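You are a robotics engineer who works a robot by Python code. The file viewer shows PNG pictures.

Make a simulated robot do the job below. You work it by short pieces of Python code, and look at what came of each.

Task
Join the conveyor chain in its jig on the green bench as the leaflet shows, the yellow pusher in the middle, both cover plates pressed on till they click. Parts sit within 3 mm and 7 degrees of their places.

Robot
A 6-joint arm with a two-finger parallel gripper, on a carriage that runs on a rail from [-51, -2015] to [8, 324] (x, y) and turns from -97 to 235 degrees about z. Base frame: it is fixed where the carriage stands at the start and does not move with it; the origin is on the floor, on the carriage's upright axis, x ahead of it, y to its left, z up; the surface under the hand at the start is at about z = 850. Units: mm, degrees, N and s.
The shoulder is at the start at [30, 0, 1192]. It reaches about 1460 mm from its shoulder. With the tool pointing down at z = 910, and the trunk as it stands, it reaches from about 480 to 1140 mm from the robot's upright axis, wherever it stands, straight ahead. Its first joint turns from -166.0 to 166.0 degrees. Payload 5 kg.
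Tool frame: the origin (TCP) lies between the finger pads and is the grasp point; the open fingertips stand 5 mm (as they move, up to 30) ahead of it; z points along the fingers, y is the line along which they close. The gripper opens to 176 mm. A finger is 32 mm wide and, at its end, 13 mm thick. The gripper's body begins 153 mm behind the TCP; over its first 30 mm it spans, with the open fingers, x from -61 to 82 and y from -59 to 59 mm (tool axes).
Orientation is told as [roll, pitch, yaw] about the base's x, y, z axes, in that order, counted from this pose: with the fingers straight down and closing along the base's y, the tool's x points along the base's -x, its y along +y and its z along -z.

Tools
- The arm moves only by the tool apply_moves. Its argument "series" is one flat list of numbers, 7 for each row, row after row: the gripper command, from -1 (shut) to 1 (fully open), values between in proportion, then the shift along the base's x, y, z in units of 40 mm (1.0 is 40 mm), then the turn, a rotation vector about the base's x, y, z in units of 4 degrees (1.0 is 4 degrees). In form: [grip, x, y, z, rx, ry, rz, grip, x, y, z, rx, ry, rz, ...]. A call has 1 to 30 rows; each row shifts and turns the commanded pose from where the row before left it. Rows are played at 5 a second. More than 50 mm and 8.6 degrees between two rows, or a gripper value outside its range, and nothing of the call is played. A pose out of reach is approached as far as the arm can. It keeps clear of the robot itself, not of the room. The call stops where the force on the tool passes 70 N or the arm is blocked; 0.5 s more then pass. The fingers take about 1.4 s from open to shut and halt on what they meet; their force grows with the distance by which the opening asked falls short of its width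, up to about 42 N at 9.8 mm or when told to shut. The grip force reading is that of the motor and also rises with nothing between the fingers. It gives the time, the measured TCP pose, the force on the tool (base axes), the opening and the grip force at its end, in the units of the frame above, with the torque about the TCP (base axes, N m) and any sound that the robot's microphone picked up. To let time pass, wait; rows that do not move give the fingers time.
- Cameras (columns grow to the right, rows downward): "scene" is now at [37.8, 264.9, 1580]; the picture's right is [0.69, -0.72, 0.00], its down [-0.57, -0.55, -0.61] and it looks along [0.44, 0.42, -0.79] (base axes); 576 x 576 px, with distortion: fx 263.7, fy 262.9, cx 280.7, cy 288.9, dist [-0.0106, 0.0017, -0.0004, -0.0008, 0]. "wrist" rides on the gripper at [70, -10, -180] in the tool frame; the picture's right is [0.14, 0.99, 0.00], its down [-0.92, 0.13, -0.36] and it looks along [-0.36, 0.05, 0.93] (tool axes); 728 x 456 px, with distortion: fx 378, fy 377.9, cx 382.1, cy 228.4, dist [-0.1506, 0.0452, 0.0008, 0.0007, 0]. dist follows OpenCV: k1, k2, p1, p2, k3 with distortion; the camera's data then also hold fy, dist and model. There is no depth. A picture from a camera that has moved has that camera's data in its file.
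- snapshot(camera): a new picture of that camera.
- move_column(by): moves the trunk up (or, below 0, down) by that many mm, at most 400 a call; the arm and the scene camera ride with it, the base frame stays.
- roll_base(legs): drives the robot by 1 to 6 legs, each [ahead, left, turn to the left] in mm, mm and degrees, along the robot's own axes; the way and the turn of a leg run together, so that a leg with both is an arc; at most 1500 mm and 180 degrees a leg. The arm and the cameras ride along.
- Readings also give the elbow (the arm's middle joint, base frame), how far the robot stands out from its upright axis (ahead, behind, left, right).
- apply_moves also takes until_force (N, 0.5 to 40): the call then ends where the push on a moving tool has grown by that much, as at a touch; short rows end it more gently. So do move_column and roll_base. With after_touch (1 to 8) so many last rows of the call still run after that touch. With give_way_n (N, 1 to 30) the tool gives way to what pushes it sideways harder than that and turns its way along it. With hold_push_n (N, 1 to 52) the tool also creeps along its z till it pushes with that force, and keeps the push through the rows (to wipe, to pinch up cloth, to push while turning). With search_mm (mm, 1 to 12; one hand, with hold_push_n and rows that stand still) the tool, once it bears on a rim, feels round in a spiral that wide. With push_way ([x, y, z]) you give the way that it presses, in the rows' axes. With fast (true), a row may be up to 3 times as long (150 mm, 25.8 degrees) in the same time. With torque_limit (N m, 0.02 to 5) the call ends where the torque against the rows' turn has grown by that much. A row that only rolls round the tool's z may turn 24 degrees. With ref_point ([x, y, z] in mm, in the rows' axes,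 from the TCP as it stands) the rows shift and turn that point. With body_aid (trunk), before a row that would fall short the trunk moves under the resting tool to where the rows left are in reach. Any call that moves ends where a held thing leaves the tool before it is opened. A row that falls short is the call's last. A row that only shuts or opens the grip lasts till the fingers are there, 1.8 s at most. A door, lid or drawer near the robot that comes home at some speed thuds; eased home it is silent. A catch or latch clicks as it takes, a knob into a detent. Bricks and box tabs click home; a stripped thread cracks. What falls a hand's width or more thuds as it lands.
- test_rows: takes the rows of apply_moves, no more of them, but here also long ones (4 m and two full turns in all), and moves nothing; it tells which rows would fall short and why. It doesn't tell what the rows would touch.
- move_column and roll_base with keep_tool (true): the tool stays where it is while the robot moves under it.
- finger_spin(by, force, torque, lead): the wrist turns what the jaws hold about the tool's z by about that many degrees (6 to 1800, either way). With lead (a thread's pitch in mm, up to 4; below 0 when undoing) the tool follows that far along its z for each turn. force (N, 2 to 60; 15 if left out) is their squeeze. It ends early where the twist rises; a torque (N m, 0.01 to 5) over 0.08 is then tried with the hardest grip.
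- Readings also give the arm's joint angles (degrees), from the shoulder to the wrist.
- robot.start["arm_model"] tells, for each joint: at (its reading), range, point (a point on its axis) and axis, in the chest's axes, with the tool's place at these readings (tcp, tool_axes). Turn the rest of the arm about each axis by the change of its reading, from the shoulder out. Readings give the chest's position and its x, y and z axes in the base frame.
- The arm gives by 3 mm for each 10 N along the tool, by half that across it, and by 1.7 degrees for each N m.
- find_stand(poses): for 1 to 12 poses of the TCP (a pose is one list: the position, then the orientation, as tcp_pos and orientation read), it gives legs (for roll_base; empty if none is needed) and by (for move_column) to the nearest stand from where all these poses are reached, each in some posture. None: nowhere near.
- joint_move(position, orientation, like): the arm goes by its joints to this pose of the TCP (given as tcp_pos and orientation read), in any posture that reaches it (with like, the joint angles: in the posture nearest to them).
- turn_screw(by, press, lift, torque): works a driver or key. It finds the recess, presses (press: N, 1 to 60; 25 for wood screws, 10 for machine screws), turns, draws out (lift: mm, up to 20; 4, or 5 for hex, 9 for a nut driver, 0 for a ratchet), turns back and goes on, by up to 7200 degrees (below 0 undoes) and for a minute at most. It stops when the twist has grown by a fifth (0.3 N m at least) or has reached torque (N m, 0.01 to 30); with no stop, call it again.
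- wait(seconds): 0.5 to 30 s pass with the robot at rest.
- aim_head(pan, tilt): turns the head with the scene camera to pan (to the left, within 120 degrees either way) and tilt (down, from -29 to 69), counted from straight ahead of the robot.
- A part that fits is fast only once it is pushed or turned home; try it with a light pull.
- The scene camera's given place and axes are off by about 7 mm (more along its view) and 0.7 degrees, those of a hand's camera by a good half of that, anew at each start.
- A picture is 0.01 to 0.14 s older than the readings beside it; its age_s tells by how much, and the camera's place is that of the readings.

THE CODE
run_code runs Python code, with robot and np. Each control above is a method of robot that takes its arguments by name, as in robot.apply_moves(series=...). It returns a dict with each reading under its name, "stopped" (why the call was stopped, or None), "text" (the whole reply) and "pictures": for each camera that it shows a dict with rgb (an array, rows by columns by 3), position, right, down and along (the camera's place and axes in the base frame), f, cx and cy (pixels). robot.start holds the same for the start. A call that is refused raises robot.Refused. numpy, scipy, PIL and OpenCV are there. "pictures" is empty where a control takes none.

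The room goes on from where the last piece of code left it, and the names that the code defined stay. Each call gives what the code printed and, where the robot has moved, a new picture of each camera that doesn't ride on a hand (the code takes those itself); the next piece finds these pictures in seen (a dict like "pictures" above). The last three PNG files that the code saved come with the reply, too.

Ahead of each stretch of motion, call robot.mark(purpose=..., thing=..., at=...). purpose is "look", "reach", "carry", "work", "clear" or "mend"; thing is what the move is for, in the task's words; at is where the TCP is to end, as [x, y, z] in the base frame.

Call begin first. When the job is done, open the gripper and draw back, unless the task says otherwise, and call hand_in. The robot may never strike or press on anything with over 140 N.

Request:
begin()

```text
The code runs in /workdir/runs/start0.
clock: 0.0
tcp_pos: [610.4, 602.1, 1185.4]
orientation: [0.0, 0.0, 0.0]
ft_force: [0.7, 0.3, 0.2]
moment: [-0.02, 0.0, 0.0]
opening: 176.2
finger_force: 0.0
joint angles: [-46.0, 34.2, 0.0, 84.5, 0.0, 61.4, 46.0]
elbow: [308.1, 289.0, 1704.2]
trunk travel left (down, up): [-159.0, 191.0]
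robot x, y, heading: [0.5, -2.2, -0.0]
stands out: [679.0, 247.0, 722.0, 2248.0]
chest position: [0.4, -0.9, 1192.2]
chest axes: [[1.0, 0.0, 0.0], [0.0, 1.0, 0.0], [0.0, 0.0, 1.0]]
head pan, tilt: [43.6, 52.4]
at 0 s; pictures: scene
```

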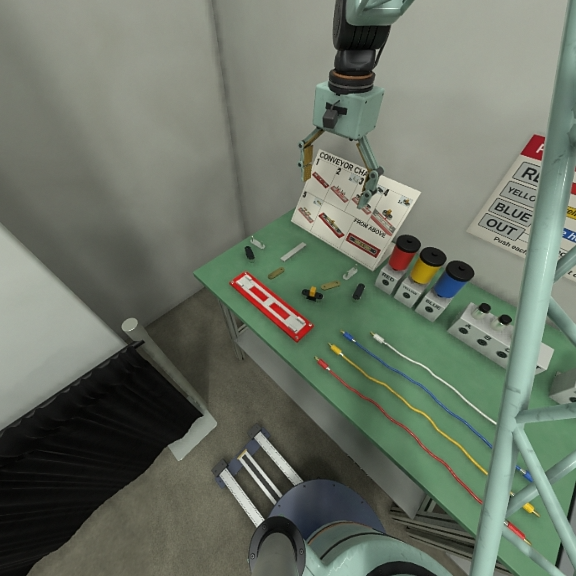

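```python
from PIL import Image
import cv2
print(robot.start.keys())
print(robot.start['text'])
print(robot.start['arm_model'])
s=robot.snapshot(camera='scene'); w=robot.snapshot(camera='wrist')
S=s['pictures']['scene']; W=w['pictures']['wrist']
print({k:v for k,v in S.items() if k!='rgb'}); print({k:v for k,v in W.items() if k!='rgb'})
Image.fromarray(W['rgb']).resize((1456,912),Image.LANCZOS).save('w0.png')
Image.fromarray(S['rgb'][130:360,200:440]).resize((1200,1150),Image.LANCZOS).save('s0.png')
```

```text
dict_keys(['stopped', 'text', 'clock', 'tcp_pos', 'orientation', 'ft_force', 'moment', 'opening', 'finger_force', 'joint angles', 'elbow', 'trunk travel left (down, up)', 'robot x, y, heading', 'stands out', 'chest position', 'chest axes', 'head pan, tilt', 'pictures', 'arm_model'])
clock: 0.0
tcp_pos: [610.4, 602.1, 1185.4]
orientation: [0.0, 0.0, 0.0]
ft_force: [0.7, 0.3, 0.2]
moment: [-0.02, 0.0, 0.0]
opening: 176.2
finger_force: 0.0
joint angles: [-46.0, 34.2, 0.0, 84.5, 0.0, 61.4, 46.0]
elbow: [308.1, 289.0, 1704.2]
trunk travel left (down, up): [-159.0, 191.0]
robot x, y, heading: [0.5, -2.2, -0.0]
stands out: [679.0, 247.0, 722.0, 2248.0]
chest position: [0.4, -0.9, 1192.2]
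chest axes: [[1.0, 0.0, 0.0], [0.0, 1.0, 0.0], [0.0, 0.0, 1.0]]
head pan, tilt: [43.6, 52.4]
{'at': [-46.04, 34.15, 0.0, 84.46, 0.0, 61.4, 46.03], 'range': [[-164.0, 164.0], [-84.0, 118.0], [0.0, 0.0], [2.0, 147.0], [-164.0, 164.0], [-115.0, 115.0], [-172.0, 172.0]], 'point': [[30.0, 0.0, -178.0], [30.0, 0.0, 0.0], [106.0, 78.8, 161.3], [309.0, 289.3, 512.3], [415.7, 399.9, 479.8], [610.7, 602.1, 326.6], [610.7, 602.1, 256.6]], 'axis': [[0.0, 0.0, -1.0], [-0.7198, 0.6942, 0.0], [0.0, 0.0, 0.0], [-0.7198, 0.6942, 0.0], [0.6094, 0.6319, -0.4788], [-0.7198, 0.6942, 0.0], [0.0, -0.0001, -1.0]], 'slides': [False, False, False, False, False, False, False], 'tcp': [610.6, 602.0, -6.4], 'tool_axes': [[-1.0, -0.0001, 0.0], [-0.0001, 1.0, -0.0001], [0.0, -0.0001, -1.0]]}
{'position': array([  37.8,  264.9, 1580. ]), 'right': array([ 0.6891, -0.7246,  0.    ]), 'down': array([-0.574 , -0.5459, -0.6103]), 'along': array([ 0.4422,  0.4206, -0.7922]), 'f': 263.7, 'cx': 280.7, 'cy': 288.9, 'fy': 262.9, 'dist': array([-0.0106,  0.0017, -0.0004, -0.0008,  0.    ]), 'model': 'radial', 'age_s': 0.03}
{'position': array([ 540.1,  591.9, 1367. ]), 'right': array([-0.1391,  0.9903,  0.001 ]), 'down': array([0.923 , 0.1293, 0.3626]), 'along': array([ 0.3589,  0.0513, -0.9319]), 'f': 378.0, 'cx': 382.1, 'cy': 228.4, 'fy': 377.9, 'dist': array([-0.1506,  0.0452,  0.0008,  0.0007,  0.    ]), 'model': 'radial', 'age_s': 0.022}
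at 0 s; pictures: w0.png, s0.png
```

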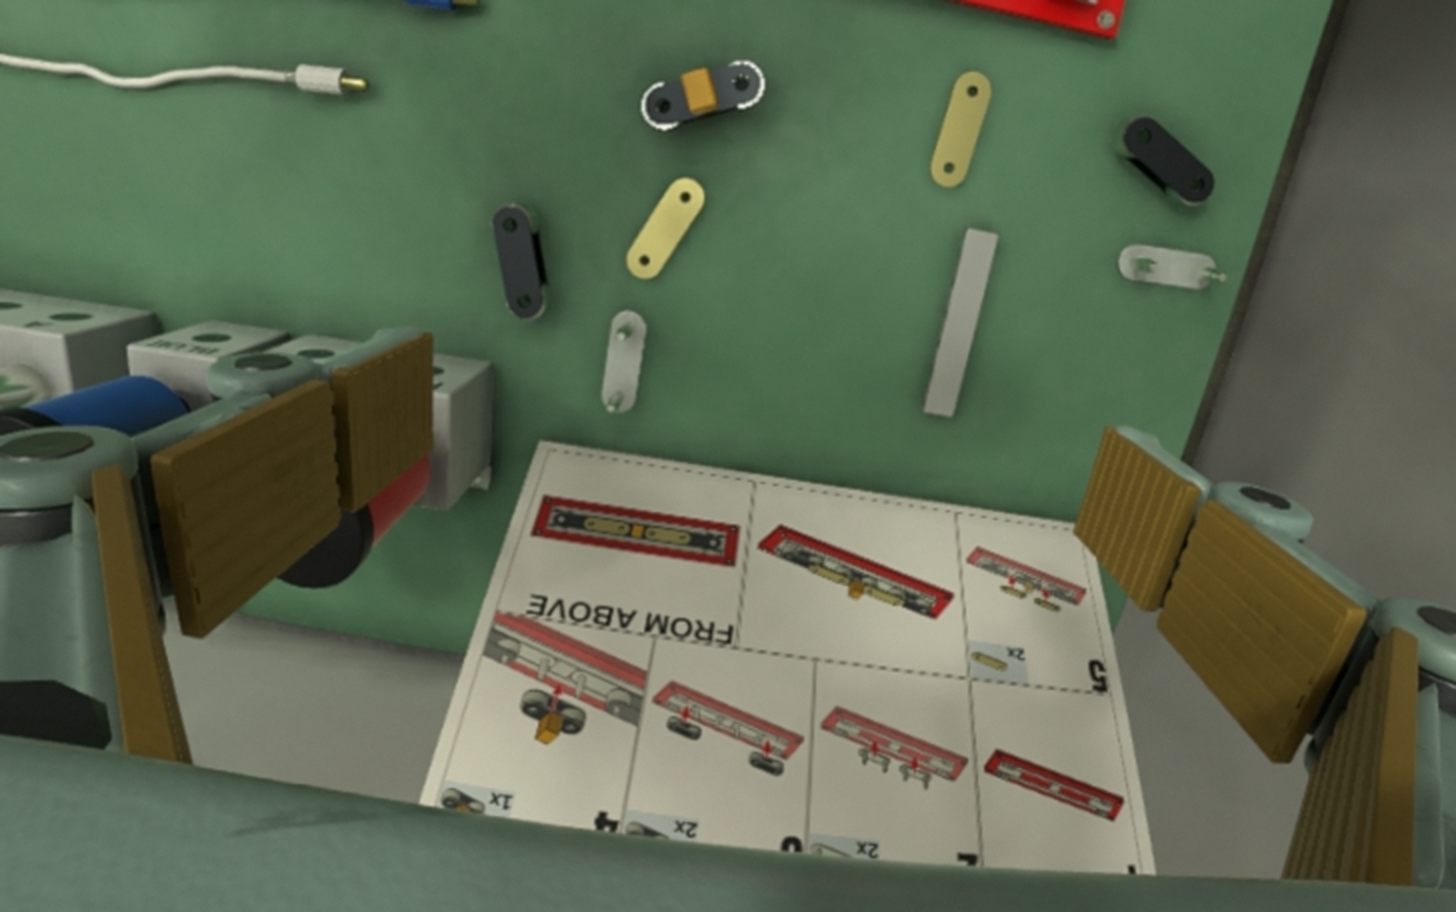

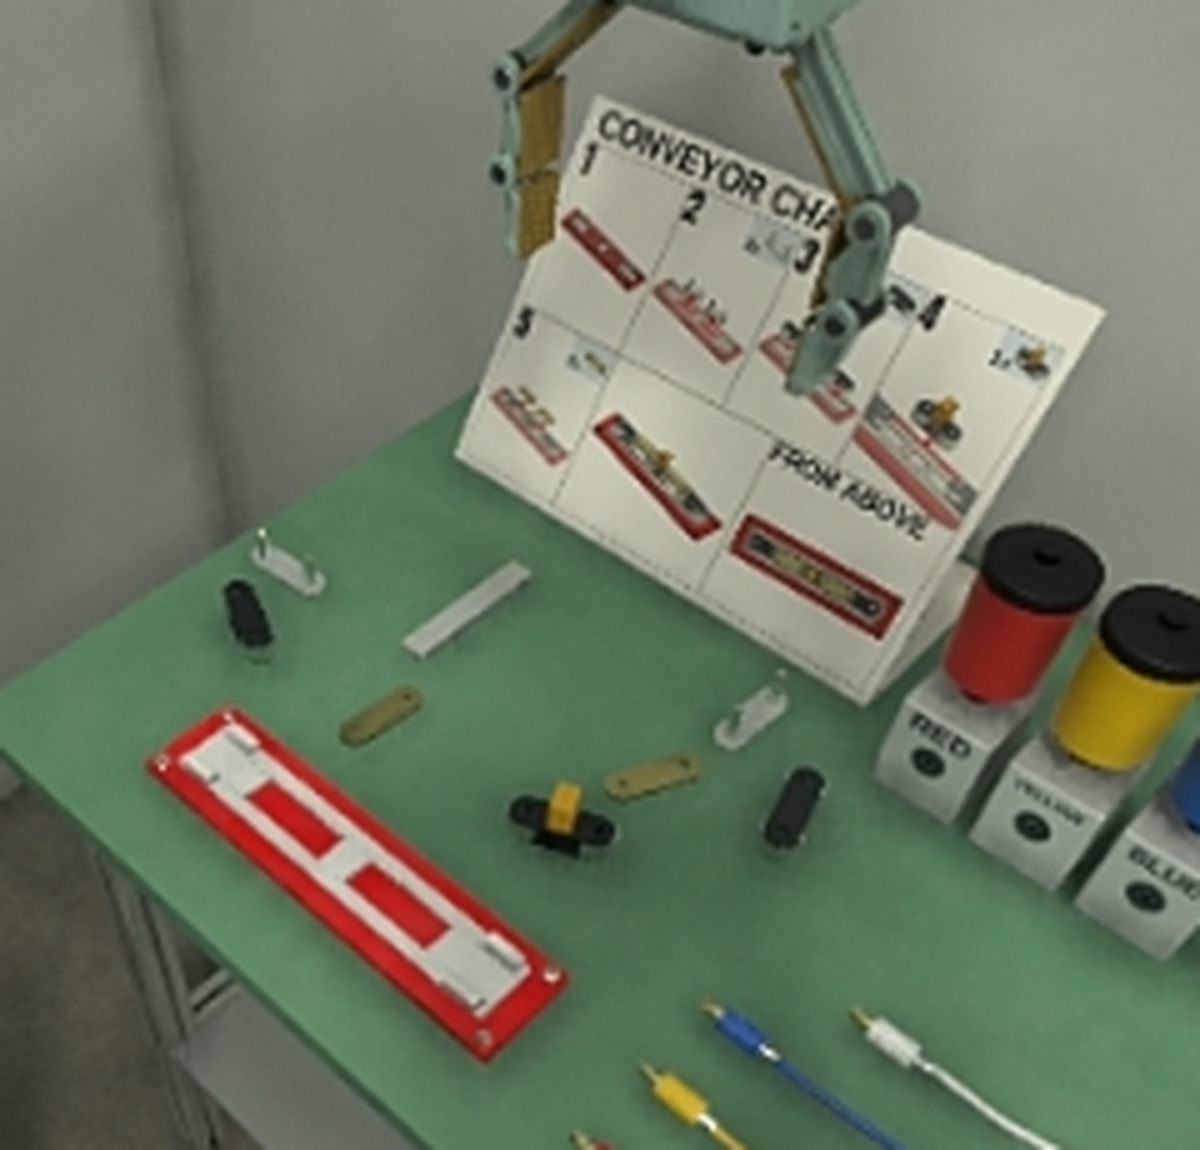

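```python
def snap(cam,n=4):
    ps=[robot.snapshot(camera=cam)['pictures'][cam] for _ in range(n)]
    P=dict(ps[-1]); P['rgb']=np.clip(np.mean([p['rgb'].astype(float) for p in ps],0)+.5,0,255).astype(np.uint8)
    return P
def KD(P):
    return np.array([[P['f'],0,P['cx']],[0,P['fy'],P['cy']],[0,0,1.]]),np.array(P['dist'],float)
def Rm(P): return np.array([P['right'],P['down'],P['along']],float)
def ray(P,uv):
    K,D=KD(P)
    p=cv2.undistortPointsIter(np.array(uv,float).reshape(-1,1,2),K,D,None,None,(3,50,1e-9)).reshape(-1,2)
    d=np.c_[p,np.ones(len(p))]@Rm(P)
    return d/np.linalg.norm(d,axis=1)[:,None]
def onz(P,uv,z):
    d=ray(P,uv); o=np.array(P['position'])
    return (o+d*((z-o[2])/d[:,2])[:,None]).squeeze()
def proj(P,X):
    K,D=KD(P); Xc=(np.array(X,float).reshape(-1,3)-P['position'])@Rm(P).T
    x=Xc[:,0]/Xc[:,2];y=Xc[:,1]/Xc[:,2];r2=x*x+y*y
    f=1+D[0]*r2+D[1]*r2**2+D[4]*r2**3
    xd=x*f+2*D[2]*x*y+D[3]*(r2+2*x*x); yd=y*f+D[2]*(r2+2*y*y)+2*D[3]*x*y
    return np.c_[K[0,0]*xd+K[0,2],K[1,1]*yd+K[1,2]].squeeze()
def tri(obs):
    A=np.zeros((3,3));b=np.zeros(3);L=[]
    for P,uv in obs:
        d=ray(P,uv)[0];M=np.eye(3)-np.outer(d,d);A+=M;b+=M@P['position'];L.append((M,P['position']))
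    X=np.linalg.solve(A,b)
    return X,[round(float(np.linalg.norm(M@(X-o))),2) for M,o in L]
def crop(P,x0,y0,x1,y1,k,name,rot=False,gain=1):
    im=Image.fromarray(np.clip(P['rgb'][y0:y1,x0:x1].astype(float)*gain,0,255).astype(np.uint8)).resize((int((x1-x0)*k),int((y1-y0)*k)),Image.BICUBIC)
    if rot: im=im.rotate(180)
    im.save(name)
np.set_printoptions(precision=2,suppress=True)
W0=snap('wrist',6);S0=snap('scene',6)
crop(W0,200,210,600,450,4,'a.png',True,1.3)
crop(W0,230,230,400,400,7,'b.png',True,1.3)
crop(W0,230,0,630,220,4,'c.png',False,1.3)
```

```text
at 0 s; pictures: a.png, b.png, c.png
```

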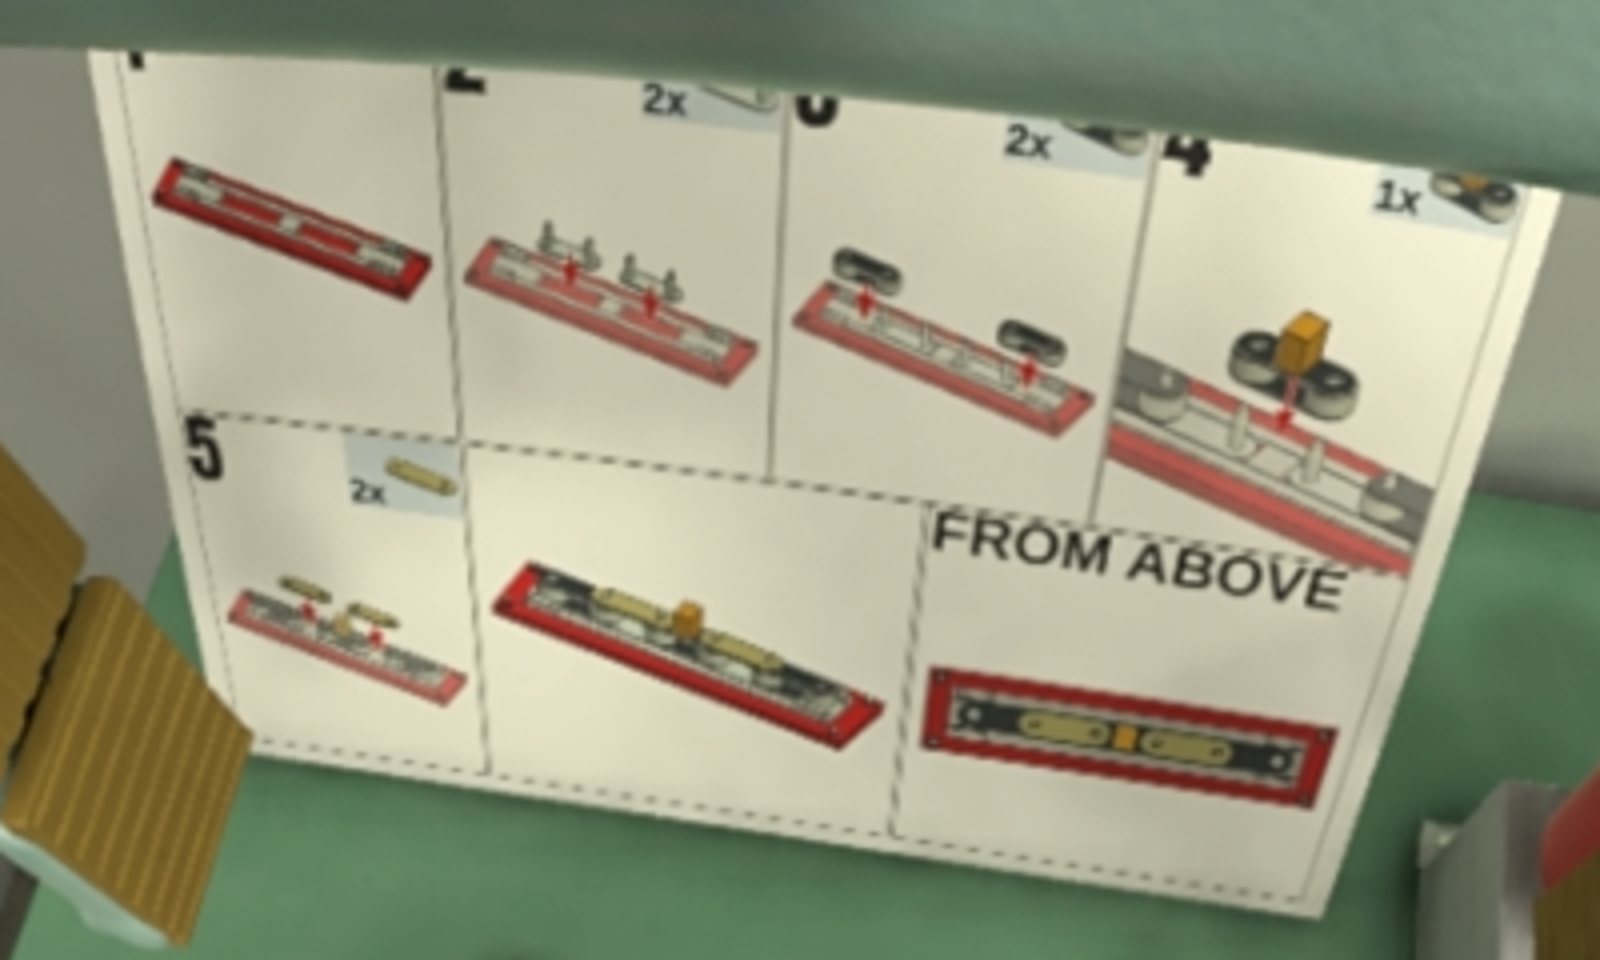

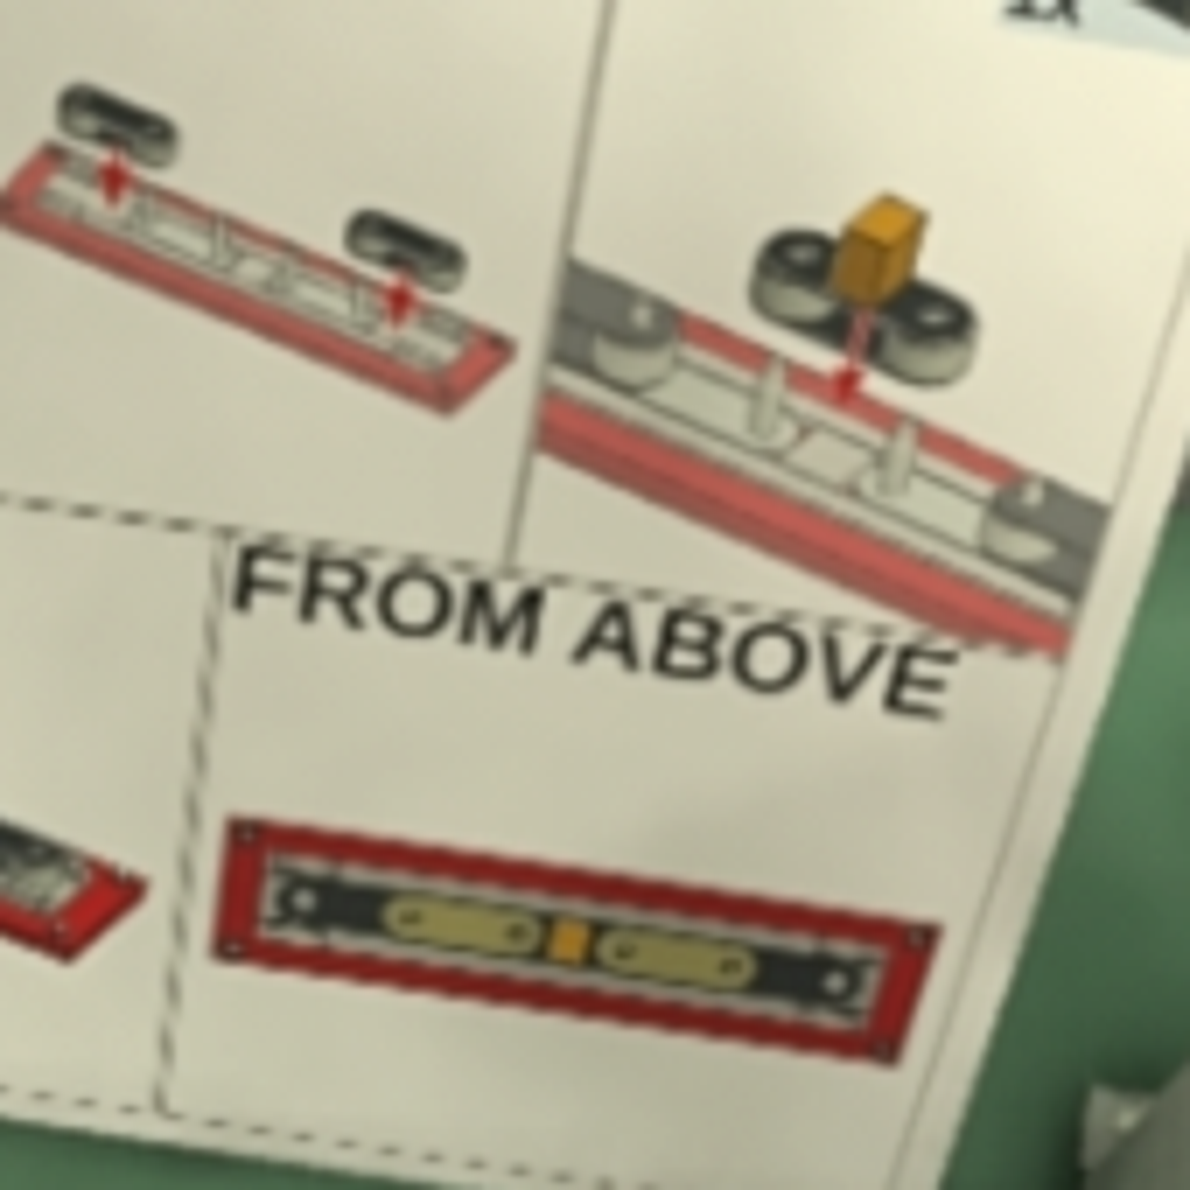

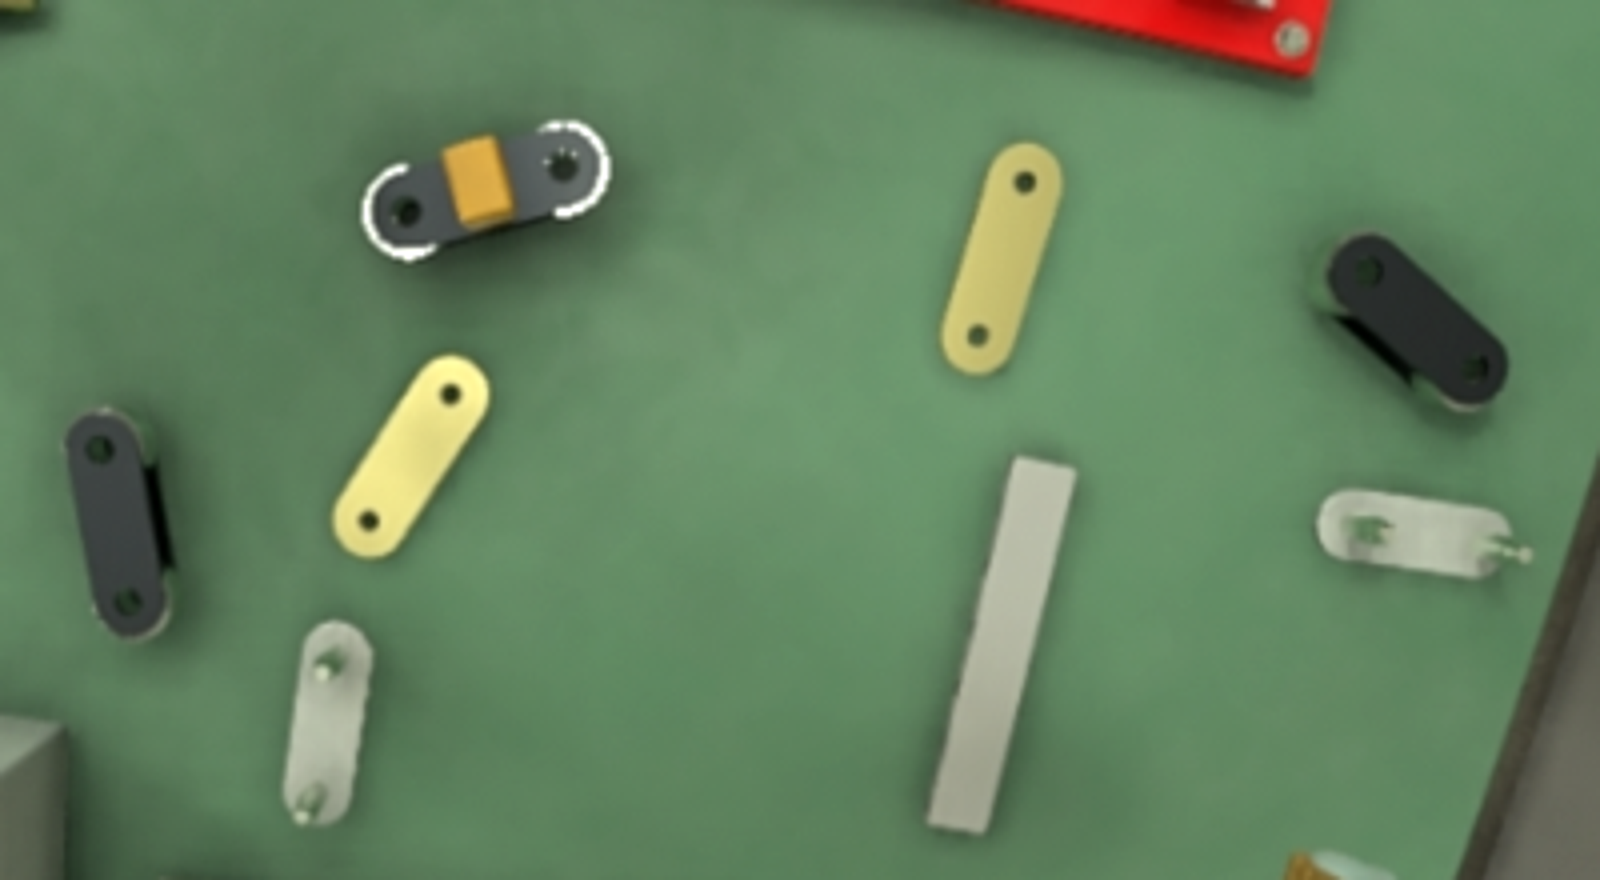

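```python
def c2p(x,y,x0,y0,k): return (x0+(x+.5)/k-.5,y0+(y+.5)/k-.5)
wc=lambda x,y:c2p(x,y,230,0,4)
sc=lambda x,y:c2p(x,y,200,130,5)
pts={'cov1a':((1025,182),(352,736)),'cov1b':((977,335),(410,698)),'cov2a':((451,394),(620,786)),'cov2b':((369,520),(684,768)),
'screw':((1291,38),(228,717)),'bar1':((1076,469),(402,642)),'bar2':((1016,457),(418,659)),'bar3':((927,825),(533,573)),'bar4':((985,833),(516,559))}
for k,(a,b) in pts.items():
    print(k,tri([(W0,wc(*a)),(S0,sc(*b))]),onz(W0,wc(*a),853),onz(S0,sc(*b),853))
for k,p in {'j1':(230,703),'j2':(145,765),'j3':(487,1058),'j4':(570,978)}.items(): print(k,onz(S0,sc(*p),856))
def ortho(P,x0,x1,y0,y1,z,k,name=None,grid=10,gain=1.2):
    # image: up=+x, left=+y
    xs=x1-(np.arange(int((x1-x0)*k))+.5)/k; ys=y1-(np.arange(int((y1-y0)*k))+.5)/k
    X,Y=np.meshgrid(xs,ys,indexing='ij')
    uv=proj(P,np.c_[X.ravel(),Y.ravel(),np.full(X.size,z)]).reshape(X.shape+(2,)).astype(np.float32)
    im=cv2.remap(P['rgb'],uv[...,0],uv[...,1],cv2.INTER_CUBIC)
    im=np.clip(im*float(gain),0,255).astype(np.uint8)
    if grid:
        for x in np.arange(np.ceil(x0/grid)*grid,x1,grid):
            r=int((x1-x)*k); cv2.line(im,(0,r),(10,r),(255,255,255),1); cv2.putText(im,'%d'%x,(12,r+4),0,.4,(255,255,255),1)
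        for y in np.arange(np.ceil(y0/grid)*grid,y1,grid):
            c=int((y1-y)*k); cv2.line(im,(c,0),(c,10),(255,255,255),1); cv2.putText(im,'%d'%y,(c-12,22),0,.4,(255,255,255),1)
    if name: Image.fromarray(im).save(name)
    return im
ortho(S0,280,760,440,960,853,2.5,'a.png',20);ortho(W0,280,760,440,960,853,2.5,'b.png',20)
crop(S0,222,262,322,348,13,'c.png')
```

```text
cov1a (array([466.91, 723.16, 837.61]), [3.29, 3.29]) [470.61 716.42 853.  ] [457.06 716.94 853.  ]
cov1b (array([518.68, 714.5 , 845.  ]), [2.41, 2.41]) [520.15 710.48 853.  ] [512.65 711.96 853.  ]
cov2a (array([561.14, 546.69, 847.51]), [5.01, 5.01]) [563.85 543.13 853.  ] [553.93 548.37 853.  ]
cov2b (array([605.77, 523.69, 848.  ]), [5.1, 5.1]) [608.31 520.31 853.  ] [598.09 525.5  853.  ]
screw (array([409.71, 795.96, 849.35]), [1.85, 1.85]) [411.5  792.71 853.  ] [407.56 795.39 853.  ]
bar1 (array([556.06, 757.66, 845.97]), [3.02, 3.02]) [557.19 752.65 853.  ] [550.25 755.99 853.  ]
bar2 (array([555.13, 738.4 , 841.3 ]), [4.05, 4.05]) [556.67 731.53 853.  ] [545.63 734.85 853.  ]
bar3 (array([687.82, 734.29, 844.74]), [4.66, 4.66]) [687.86 728.1  853.  ] [678.32 733.09 853.  ]
bar4 (array([687.76, 754.36, 847.47]), [3.33, 3.33]) [687.79 749.72 853.  ] [681.47 753.71 853.  ]
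j1 [416.16 802.35 856.  ]
j2 [335.57 801.98 856.  ]
j3 [331.43 476.52 856.  ]
j4 [408.61 475.26 856.  ]
at 0 s; pictures: a.png, b.png, c.png
```

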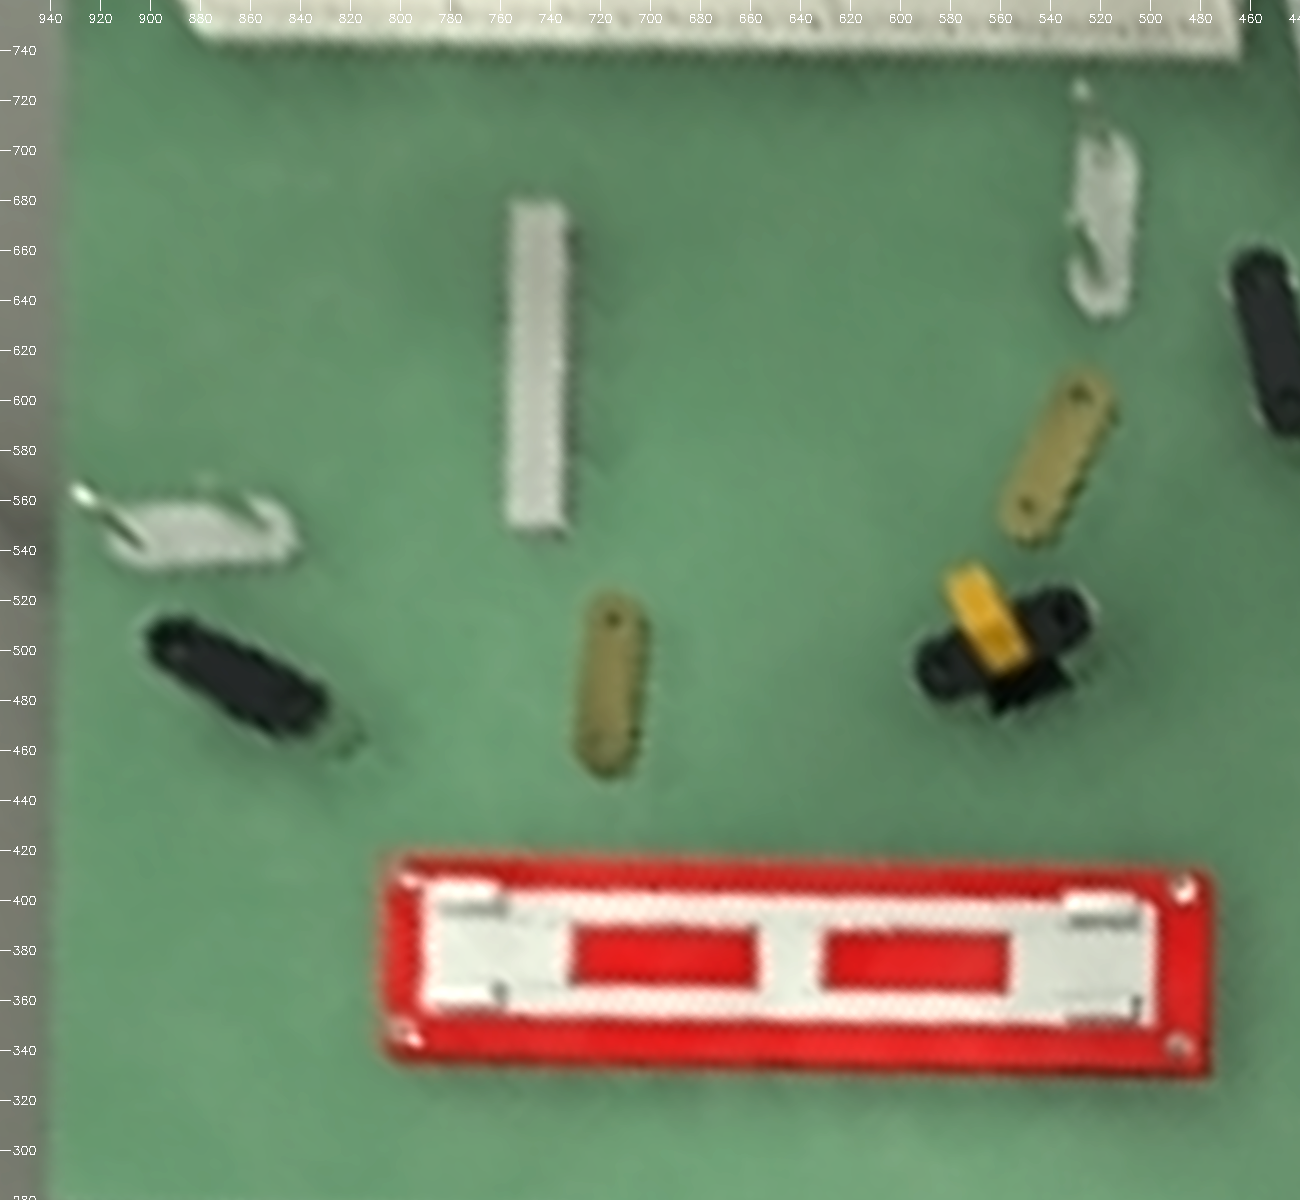

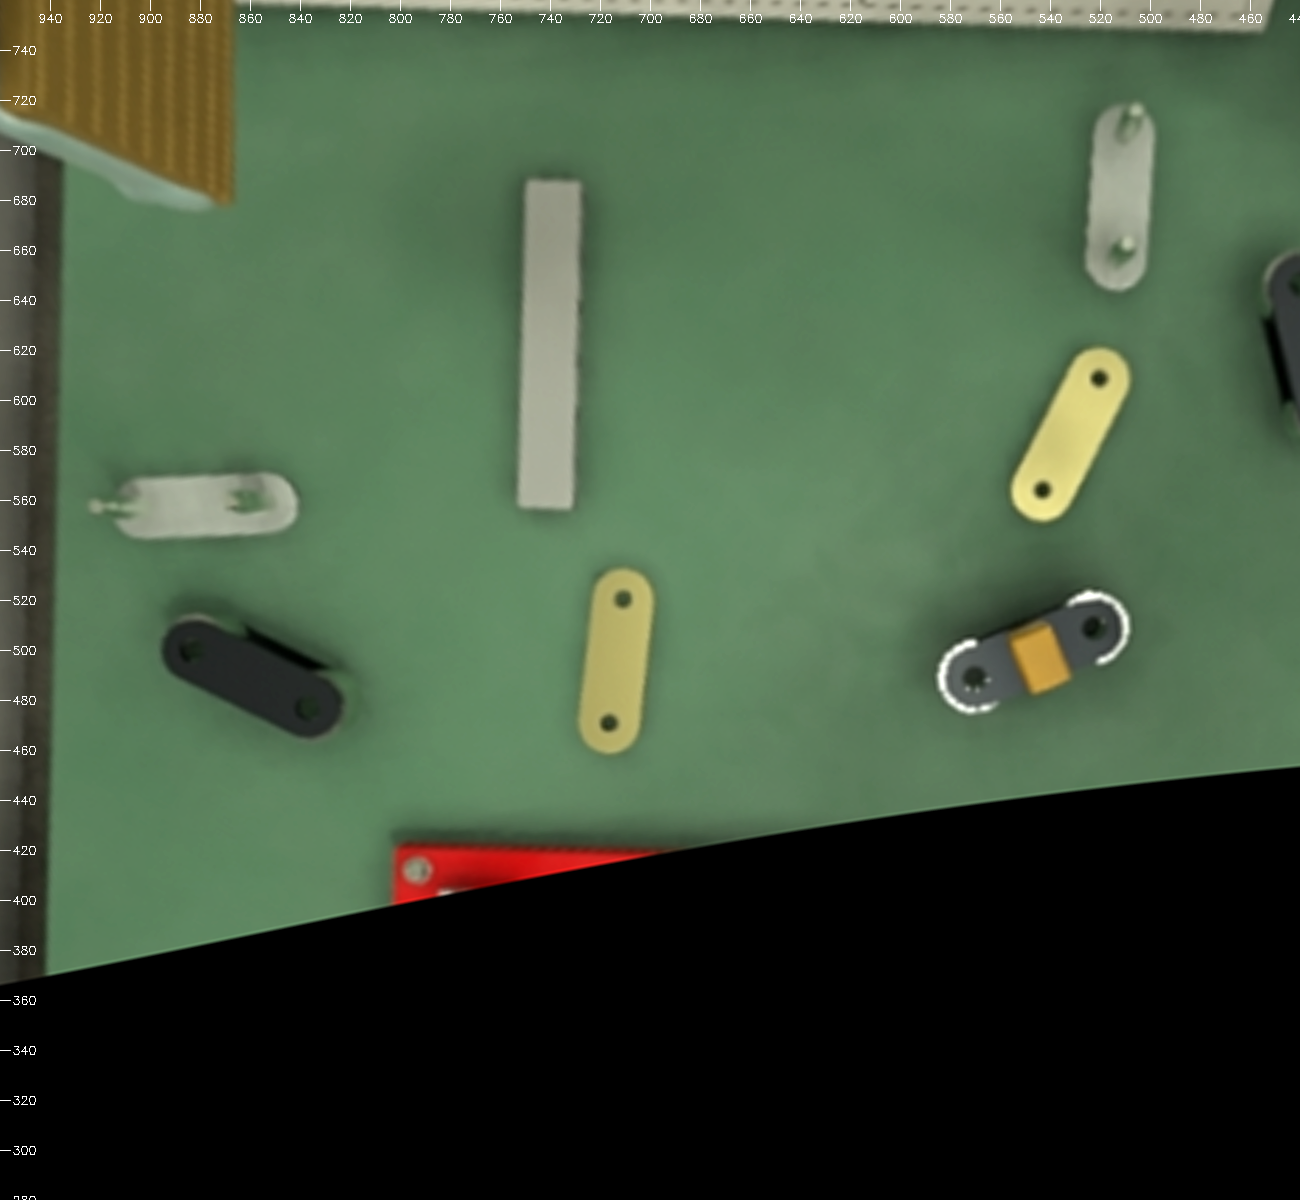

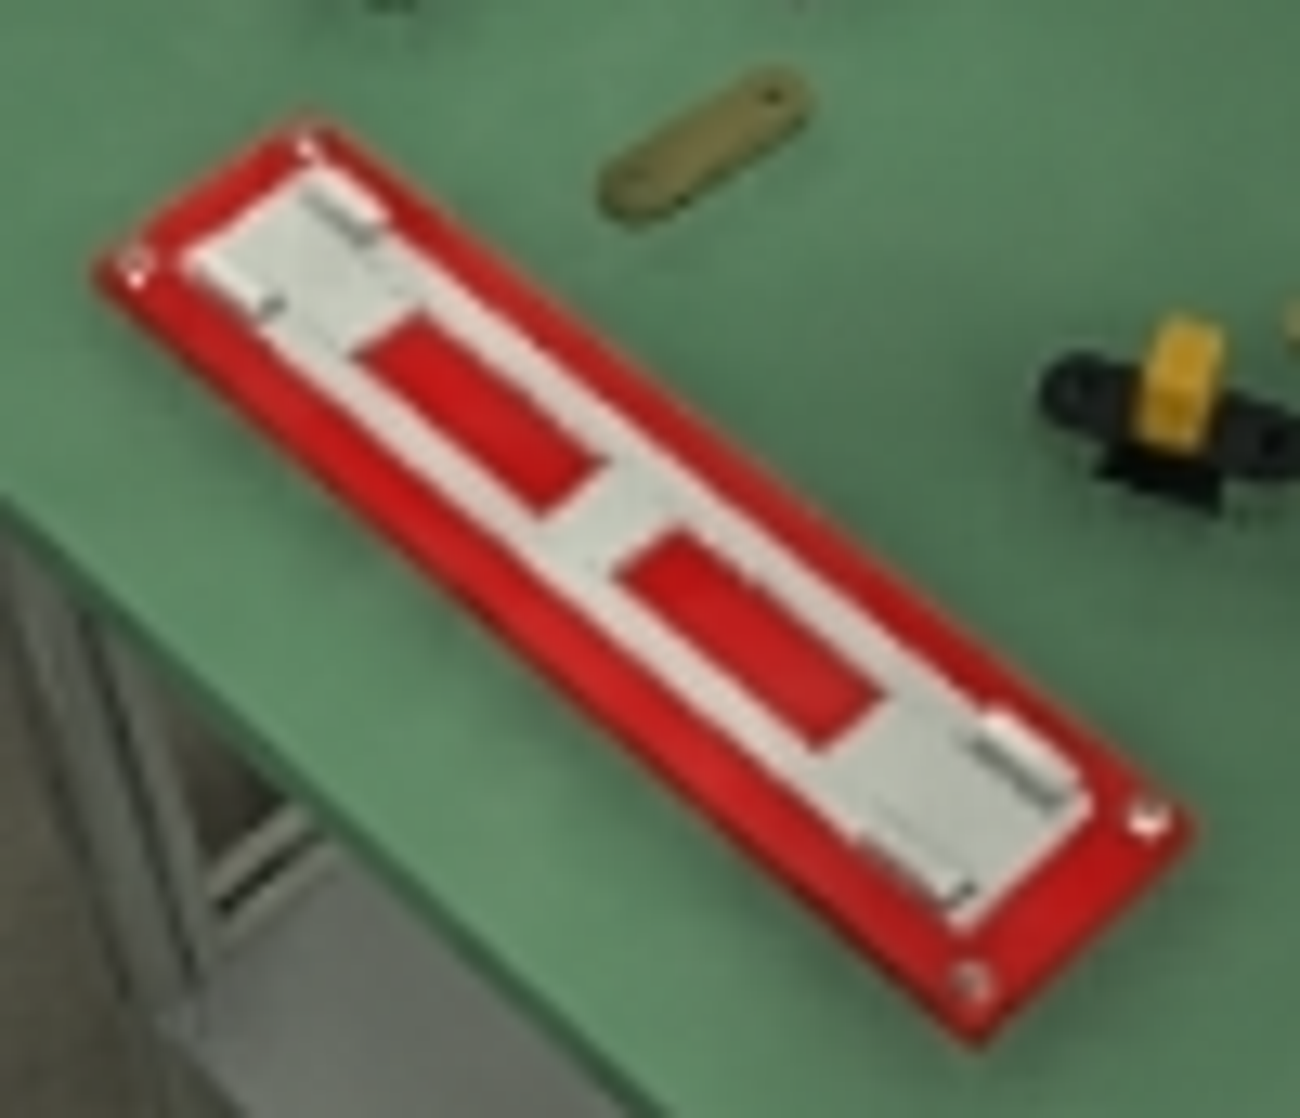

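```python
from scipy.spatial.transform import Rotation as Ro
from scipy.optimize import least_squares
R0=np.diag([-1.,1,-1])
def Rt(o): return Ro.from_euler('xyz',o,degrees=True).as_matrix()@R0
d=ray(S0,sc(1105,312))[0]; o=S0['position']; print('leaflet top',o+d*(462-o[1])/d[1])
print('red box',onz(S0,sc(877,782),850),onz(S0,sc(955,825),850), tri([(W0,(320/2,540/2)),(S0,sc(1043,560))]))
print(robot.find_stand(poses=[[681,512,880,0,0,-3],[558,877,880,0,0,92],[376,542,885,0,0,90],[378,742,885,0,0,90],[620,437,880,0,0,12],[499,546,880,0,0,112],[586,532,880,0,0,153],[376,542,1000,0,0,90]])['text'])
Rc=Rt(robot.start['orientation'])
print(Rc.T@(W0['position']-np.array(robot.start['tcp_pos'])), (Rc.T@Rm(W0).T).T.round(4).tolist())
print(w.keys()); print(w['text'])
```

```text
leaflet top [ 890.88  462.   1107.41]
red box [684.15 420.03 850.  ] [688.21 360.83 850.  ] (array([ 737.19,  395.54, 1042.62]), [4.11, 4.11])
legs: [[5.1, 200.3, 0.0]]
by: 0.0
[  70.3  -10.2 -181.6] [[0.1391, 0.9903, -0.001], [-0.923, 0.1293, -0.3626], [-0.3589, 0.0513, 0.9319]]
dict_keys(['stopped', 'text', 'taken', 'pictures'])
taken
at 0 s; pictures: scene
```

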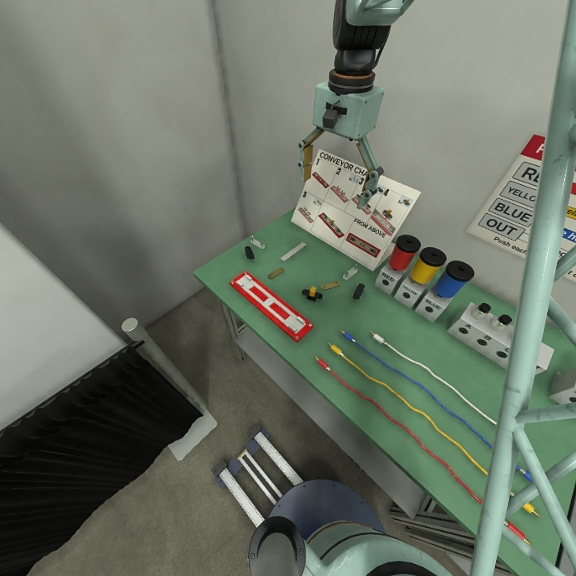

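```python
p0=np.array(robot.start['tcp_pos'])
for p in [[681,512,876,0,0,-3],[558,877,876,0,0,92],[558,877,990,0,0,92],[488,855,876,0,0,63],[376,542,885,0,0,90],[378,742,885,0,0,90],[620,437,880,0,0,12],[499,546,880,0,0,112],[586,532,876,0,0,153],[376,542,1000,0,0,90],[495,713,876,0,0,173]]:
    r=robot.test_rows(series=[0,*((np.array(p[:3])-p0)/40),0,0,p[5]/4])
    print(p,r['text'],'|',robot.find_stand(poses=[p])['text'].replace('\n',' '))
```

```text
[681, 512, 876, 0, 0, -3] every row is in reach | legs: [] by: 0.0
[558, 877, 876, 0, 0, 92] every row is in reach | legs: [[4.0, 159.4, 0.0]] by: 0.0
[558, 877, 990, 0, 0, 92] every row is in reach | legs: [[4.0, 159.4, 0.0]] by: 0.0
[488, 855, 876, 0, 0, 63] every row is in reach | legs: [[2.4, 93.9, 0.0]] by: 0.0
[376, 542, 885, 0, 0, 90] every row is in reach | legs: [] by: 0.0
[378, 742, 885, 0, 0, 90] every row is in reach | legs: [] by: 0.0
[620, 437, 880, 0, 0, 12] every row is in reach | legs: [] by: 0.0
[499, 546, 880, 0, 0, 112] every row is in reach | legs: [] by: 0.0
[586, 532, 876, 0, 0, 153] every row is in reach | legs: [] by: 0.0
[376, 542, 1000, 0, 0, 90] would fall short: row 1 (row 1: the arm would meet the robot's body; short by 160.0 mm and 47.0 degrees; the last pose is in reach with the trunk moved by 50.0 mm; with body_aid the robot looks for a place from which the rows are in reach) | legs: [[-1.2, -46.6, 0.0]] by: 0.0
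[495, 713, 876, 0, 0, 173] every row is in reach | legs: [] by: 0.0
at 0 s; pictures: scene
```

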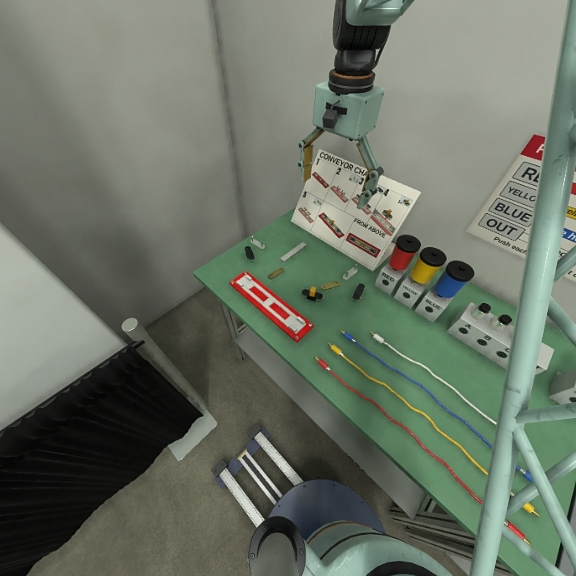

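```python
for x,y in [(376,542),(376,592),(377,642),(378,692),(378,742),(450,560),(488,855)]:
    out=[]
    for z in [920,950,980,1010,1050,1100]:
        a=np.array([600,600,930.]);b=np.array([x,y,900.]);c=np.array([x,y,z])
        r=robot.test_rows(series=[0,*((a-p0)/40),0,0,0, 0,*((b-a)/40),0,0,90/4, 0,*((c-b)/40),0,0,0])
        out.append((z,'ok' if r['text'].startswith('every') else 'NO'))
    print(x,y,out)
```

```text
376 542 [(920, 'ok'), (950, 'ok'), (980, 'NO'), (1010, 'NO'), (1050, 'NO'), (1100, 'NO')]
376 592 [(920, 'ok'), (950, 'ok'), (980, 'ok'), (1010, 'NO'), (1050, 'NO'), (1100, 'NO')]
377 642 [(920, 'ok'), (950, 'ok'), (980, 'ok'), (1010, 'ok'), (1050, 'NO'), (1100, 'NO')]
378 692 [(920, 'ok'), (950, 'ok'), (980, 'ok'), (1010, 'ok'), (1050, 'ok'), (1100, 'NO')]
378 742 [(920, 'ok'), (950, 'ok'), (980, 'ok'), (1010, 'ok'), (1050, 'ok'), (1100, 'ok')]
450 560 [(920, 'ok'), (950, 'ok'), (980, 'ok'), (1010, 'ok'), (1050, 'NO'), (1100, 'NO')]
488 855 [(920, 'ok'), (950, 'ok'), (980, 'ok'), (1010, 'ok'), (1050, 'ok'), (1100, 'ok')]
at 0 s; pictures: scene
```

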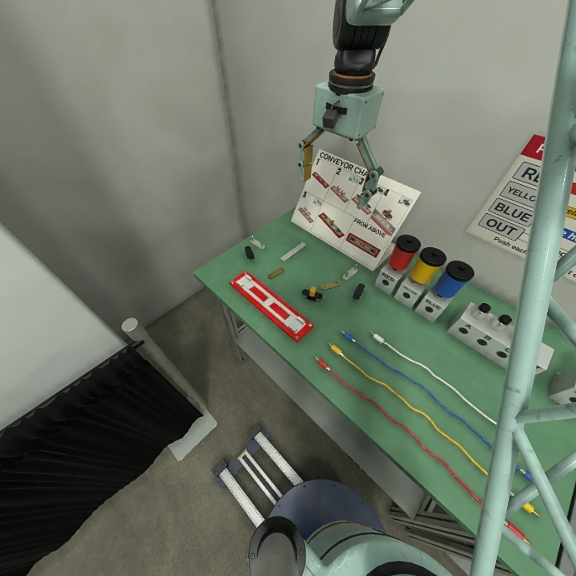

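```python
st={'r':robot.start,'cmd':np.array([610.4,602.1,1185.4]),'ori':np.array([0.,0,0]),'open':176.}
views=[]
def G(o): return float(np.clip(2*o/176-1,-1,1))
def show(r):
    print('t',r['clock'],'pos',r['tcp_pos'],'ori',r['orientation'],'F',r['ft_force'],'M',r['moment'],'open',r['opening'],'ff',r['finger_force'],'stop',r['stopped'])
    skip=('clock','tcp_pos','orientation','ft_force','moment','opening','finger_force','joint angles','elbow','trunk travel','robot x','stands out','chest','head pan')
    for l in r['text'].split('\n'):
        if not l.startswith(skip): print('   >',l)
def act(rows,**kw):
    r=robot.apply_moves(series=[float(v) for v in np.array(rows).ravel()],**kw); st['r']=r; show(r); return r
def plan(wps,ori=None,op=None,v=32,w=7,rad=25,turn=(0,1),opspan=(0,.7)):
    P=[st['cmd'].copy()]+[np.array(p,float) for p in wps]
    pts=[P[0]]
    for i in range(1,len(P)-1):
        a,b,c=P[i-1],P[i],P[i+1];la=np.linalg.norm(b-a);lc=np.linalg.norm(c-b)
        p=b+(a-b)/la*min(rad,la/2);q=b+(c-b)/lc*min(rad,lc/2)
        for t in np.linspace(0,1,9): pts.append((1-t)**2*p+2*t*(1-t)*b+t*t*q)
    pts.append(P[-1]);pts=np.array(pts)
    s=np.r_[0,np.cumsum(np.linalg.norm(np.diff(pts,axis=0),axis=1)+1e-9)];L=s[-1]
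    ori=st['ori'] if ori is None else (np.array([0,0,ori],float) if np.isscalar(ori) else np.array(ori,float))
    op=st['open'] if op is None else op
    for n in range(1,31):
        sp=np.minimum(1,np.minimum(np.arange(n)+.6,n-np.arange(n)-.4)/2.6); u=np.r_[0,np.cumsum(sp)/sp.sum()]
        X=np.c_[[np.interp(u*L,s,pts[:,k]) for k in range(3)]].T
        f=np.clip((u-turn[0])/(turn[1]-turn[0]),0,1)
        O=Ro.from_euler('xyz',st['ori']+f[:,None]*(ori-st['ori']),degrees=True)
        dR=(O[1:]*O[:-1].inv()).as_rotvec(degrees=True); dX=np.diff(X,axis=0)
        if np.linalg.norm(dX,axis=1).max()<=v and np.linalg.norm(dR,axis=1).max()<=w: break
    fo=np.clip((u[1:]-opspan[0])/(opspan[1]-opspan[0]),0,1)
    g=[G(st['open']+(op-st['open'])*a) for a in fo]
    return np.c_[g,dX/40,dR/4],P[-1],ori,op
def go(wps,ori=None,op=None,kw={},**k):
    rows,p,o,op=plan(wps,ori,op,**k)
    t=robot.test_rows(series=[float(v) for v in rows.ravel()])['text']
    if not t.startswith('every'): raise RuntimeError(t)
    r=act(rows,**kw); st['open']=op
    if r['stopped'] or 'hold_push_n' in kw or 'give_way_n' in kw:
        st['cmd']=np.array(r['tcp_pos'],float); st['ori']=o if np.abs(o-r['orientation']).max()<.6 else np.array(r['orientation'],float)
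    else: st['cmd']=p; st['ori']=o
    return r
def view(name,n=5):
    P=snap('wrist',n); P['tcp']=np.array(st['r']['tcp_pos'],float);P['ori']=np.array(st['r']['orientation'],float);P['name']=name;P['opening']=st['r']['opening']
    views.append(P); crop(P,0,0,728,456,2,'w.png',gain=1.2); return P
W0['tcp']=p0.copy();W0['ori']=np.zeros(3);W0['name']='W0';views.append(W0)
robot.mark(purpose='reach',thing='first pin plate',at=[681,512,880])
go([[660,535,1030]],ori=-2,op=50,opspan=(0,.9),v=28)
W1=view('W1')
```

```text
t 2.2 pos [660.0, 535.5, 1029.4] ori [0.0, 0.1, -1.7] F [0.5, -1.2, 0.1] M [0.01, 0.08, -0.01] open 49.5 ff 0.1 stop None
   > joints allow a turn about the tool's z of: [130.0, -210.0]
at 2 s; pictures: scene, w.png
```

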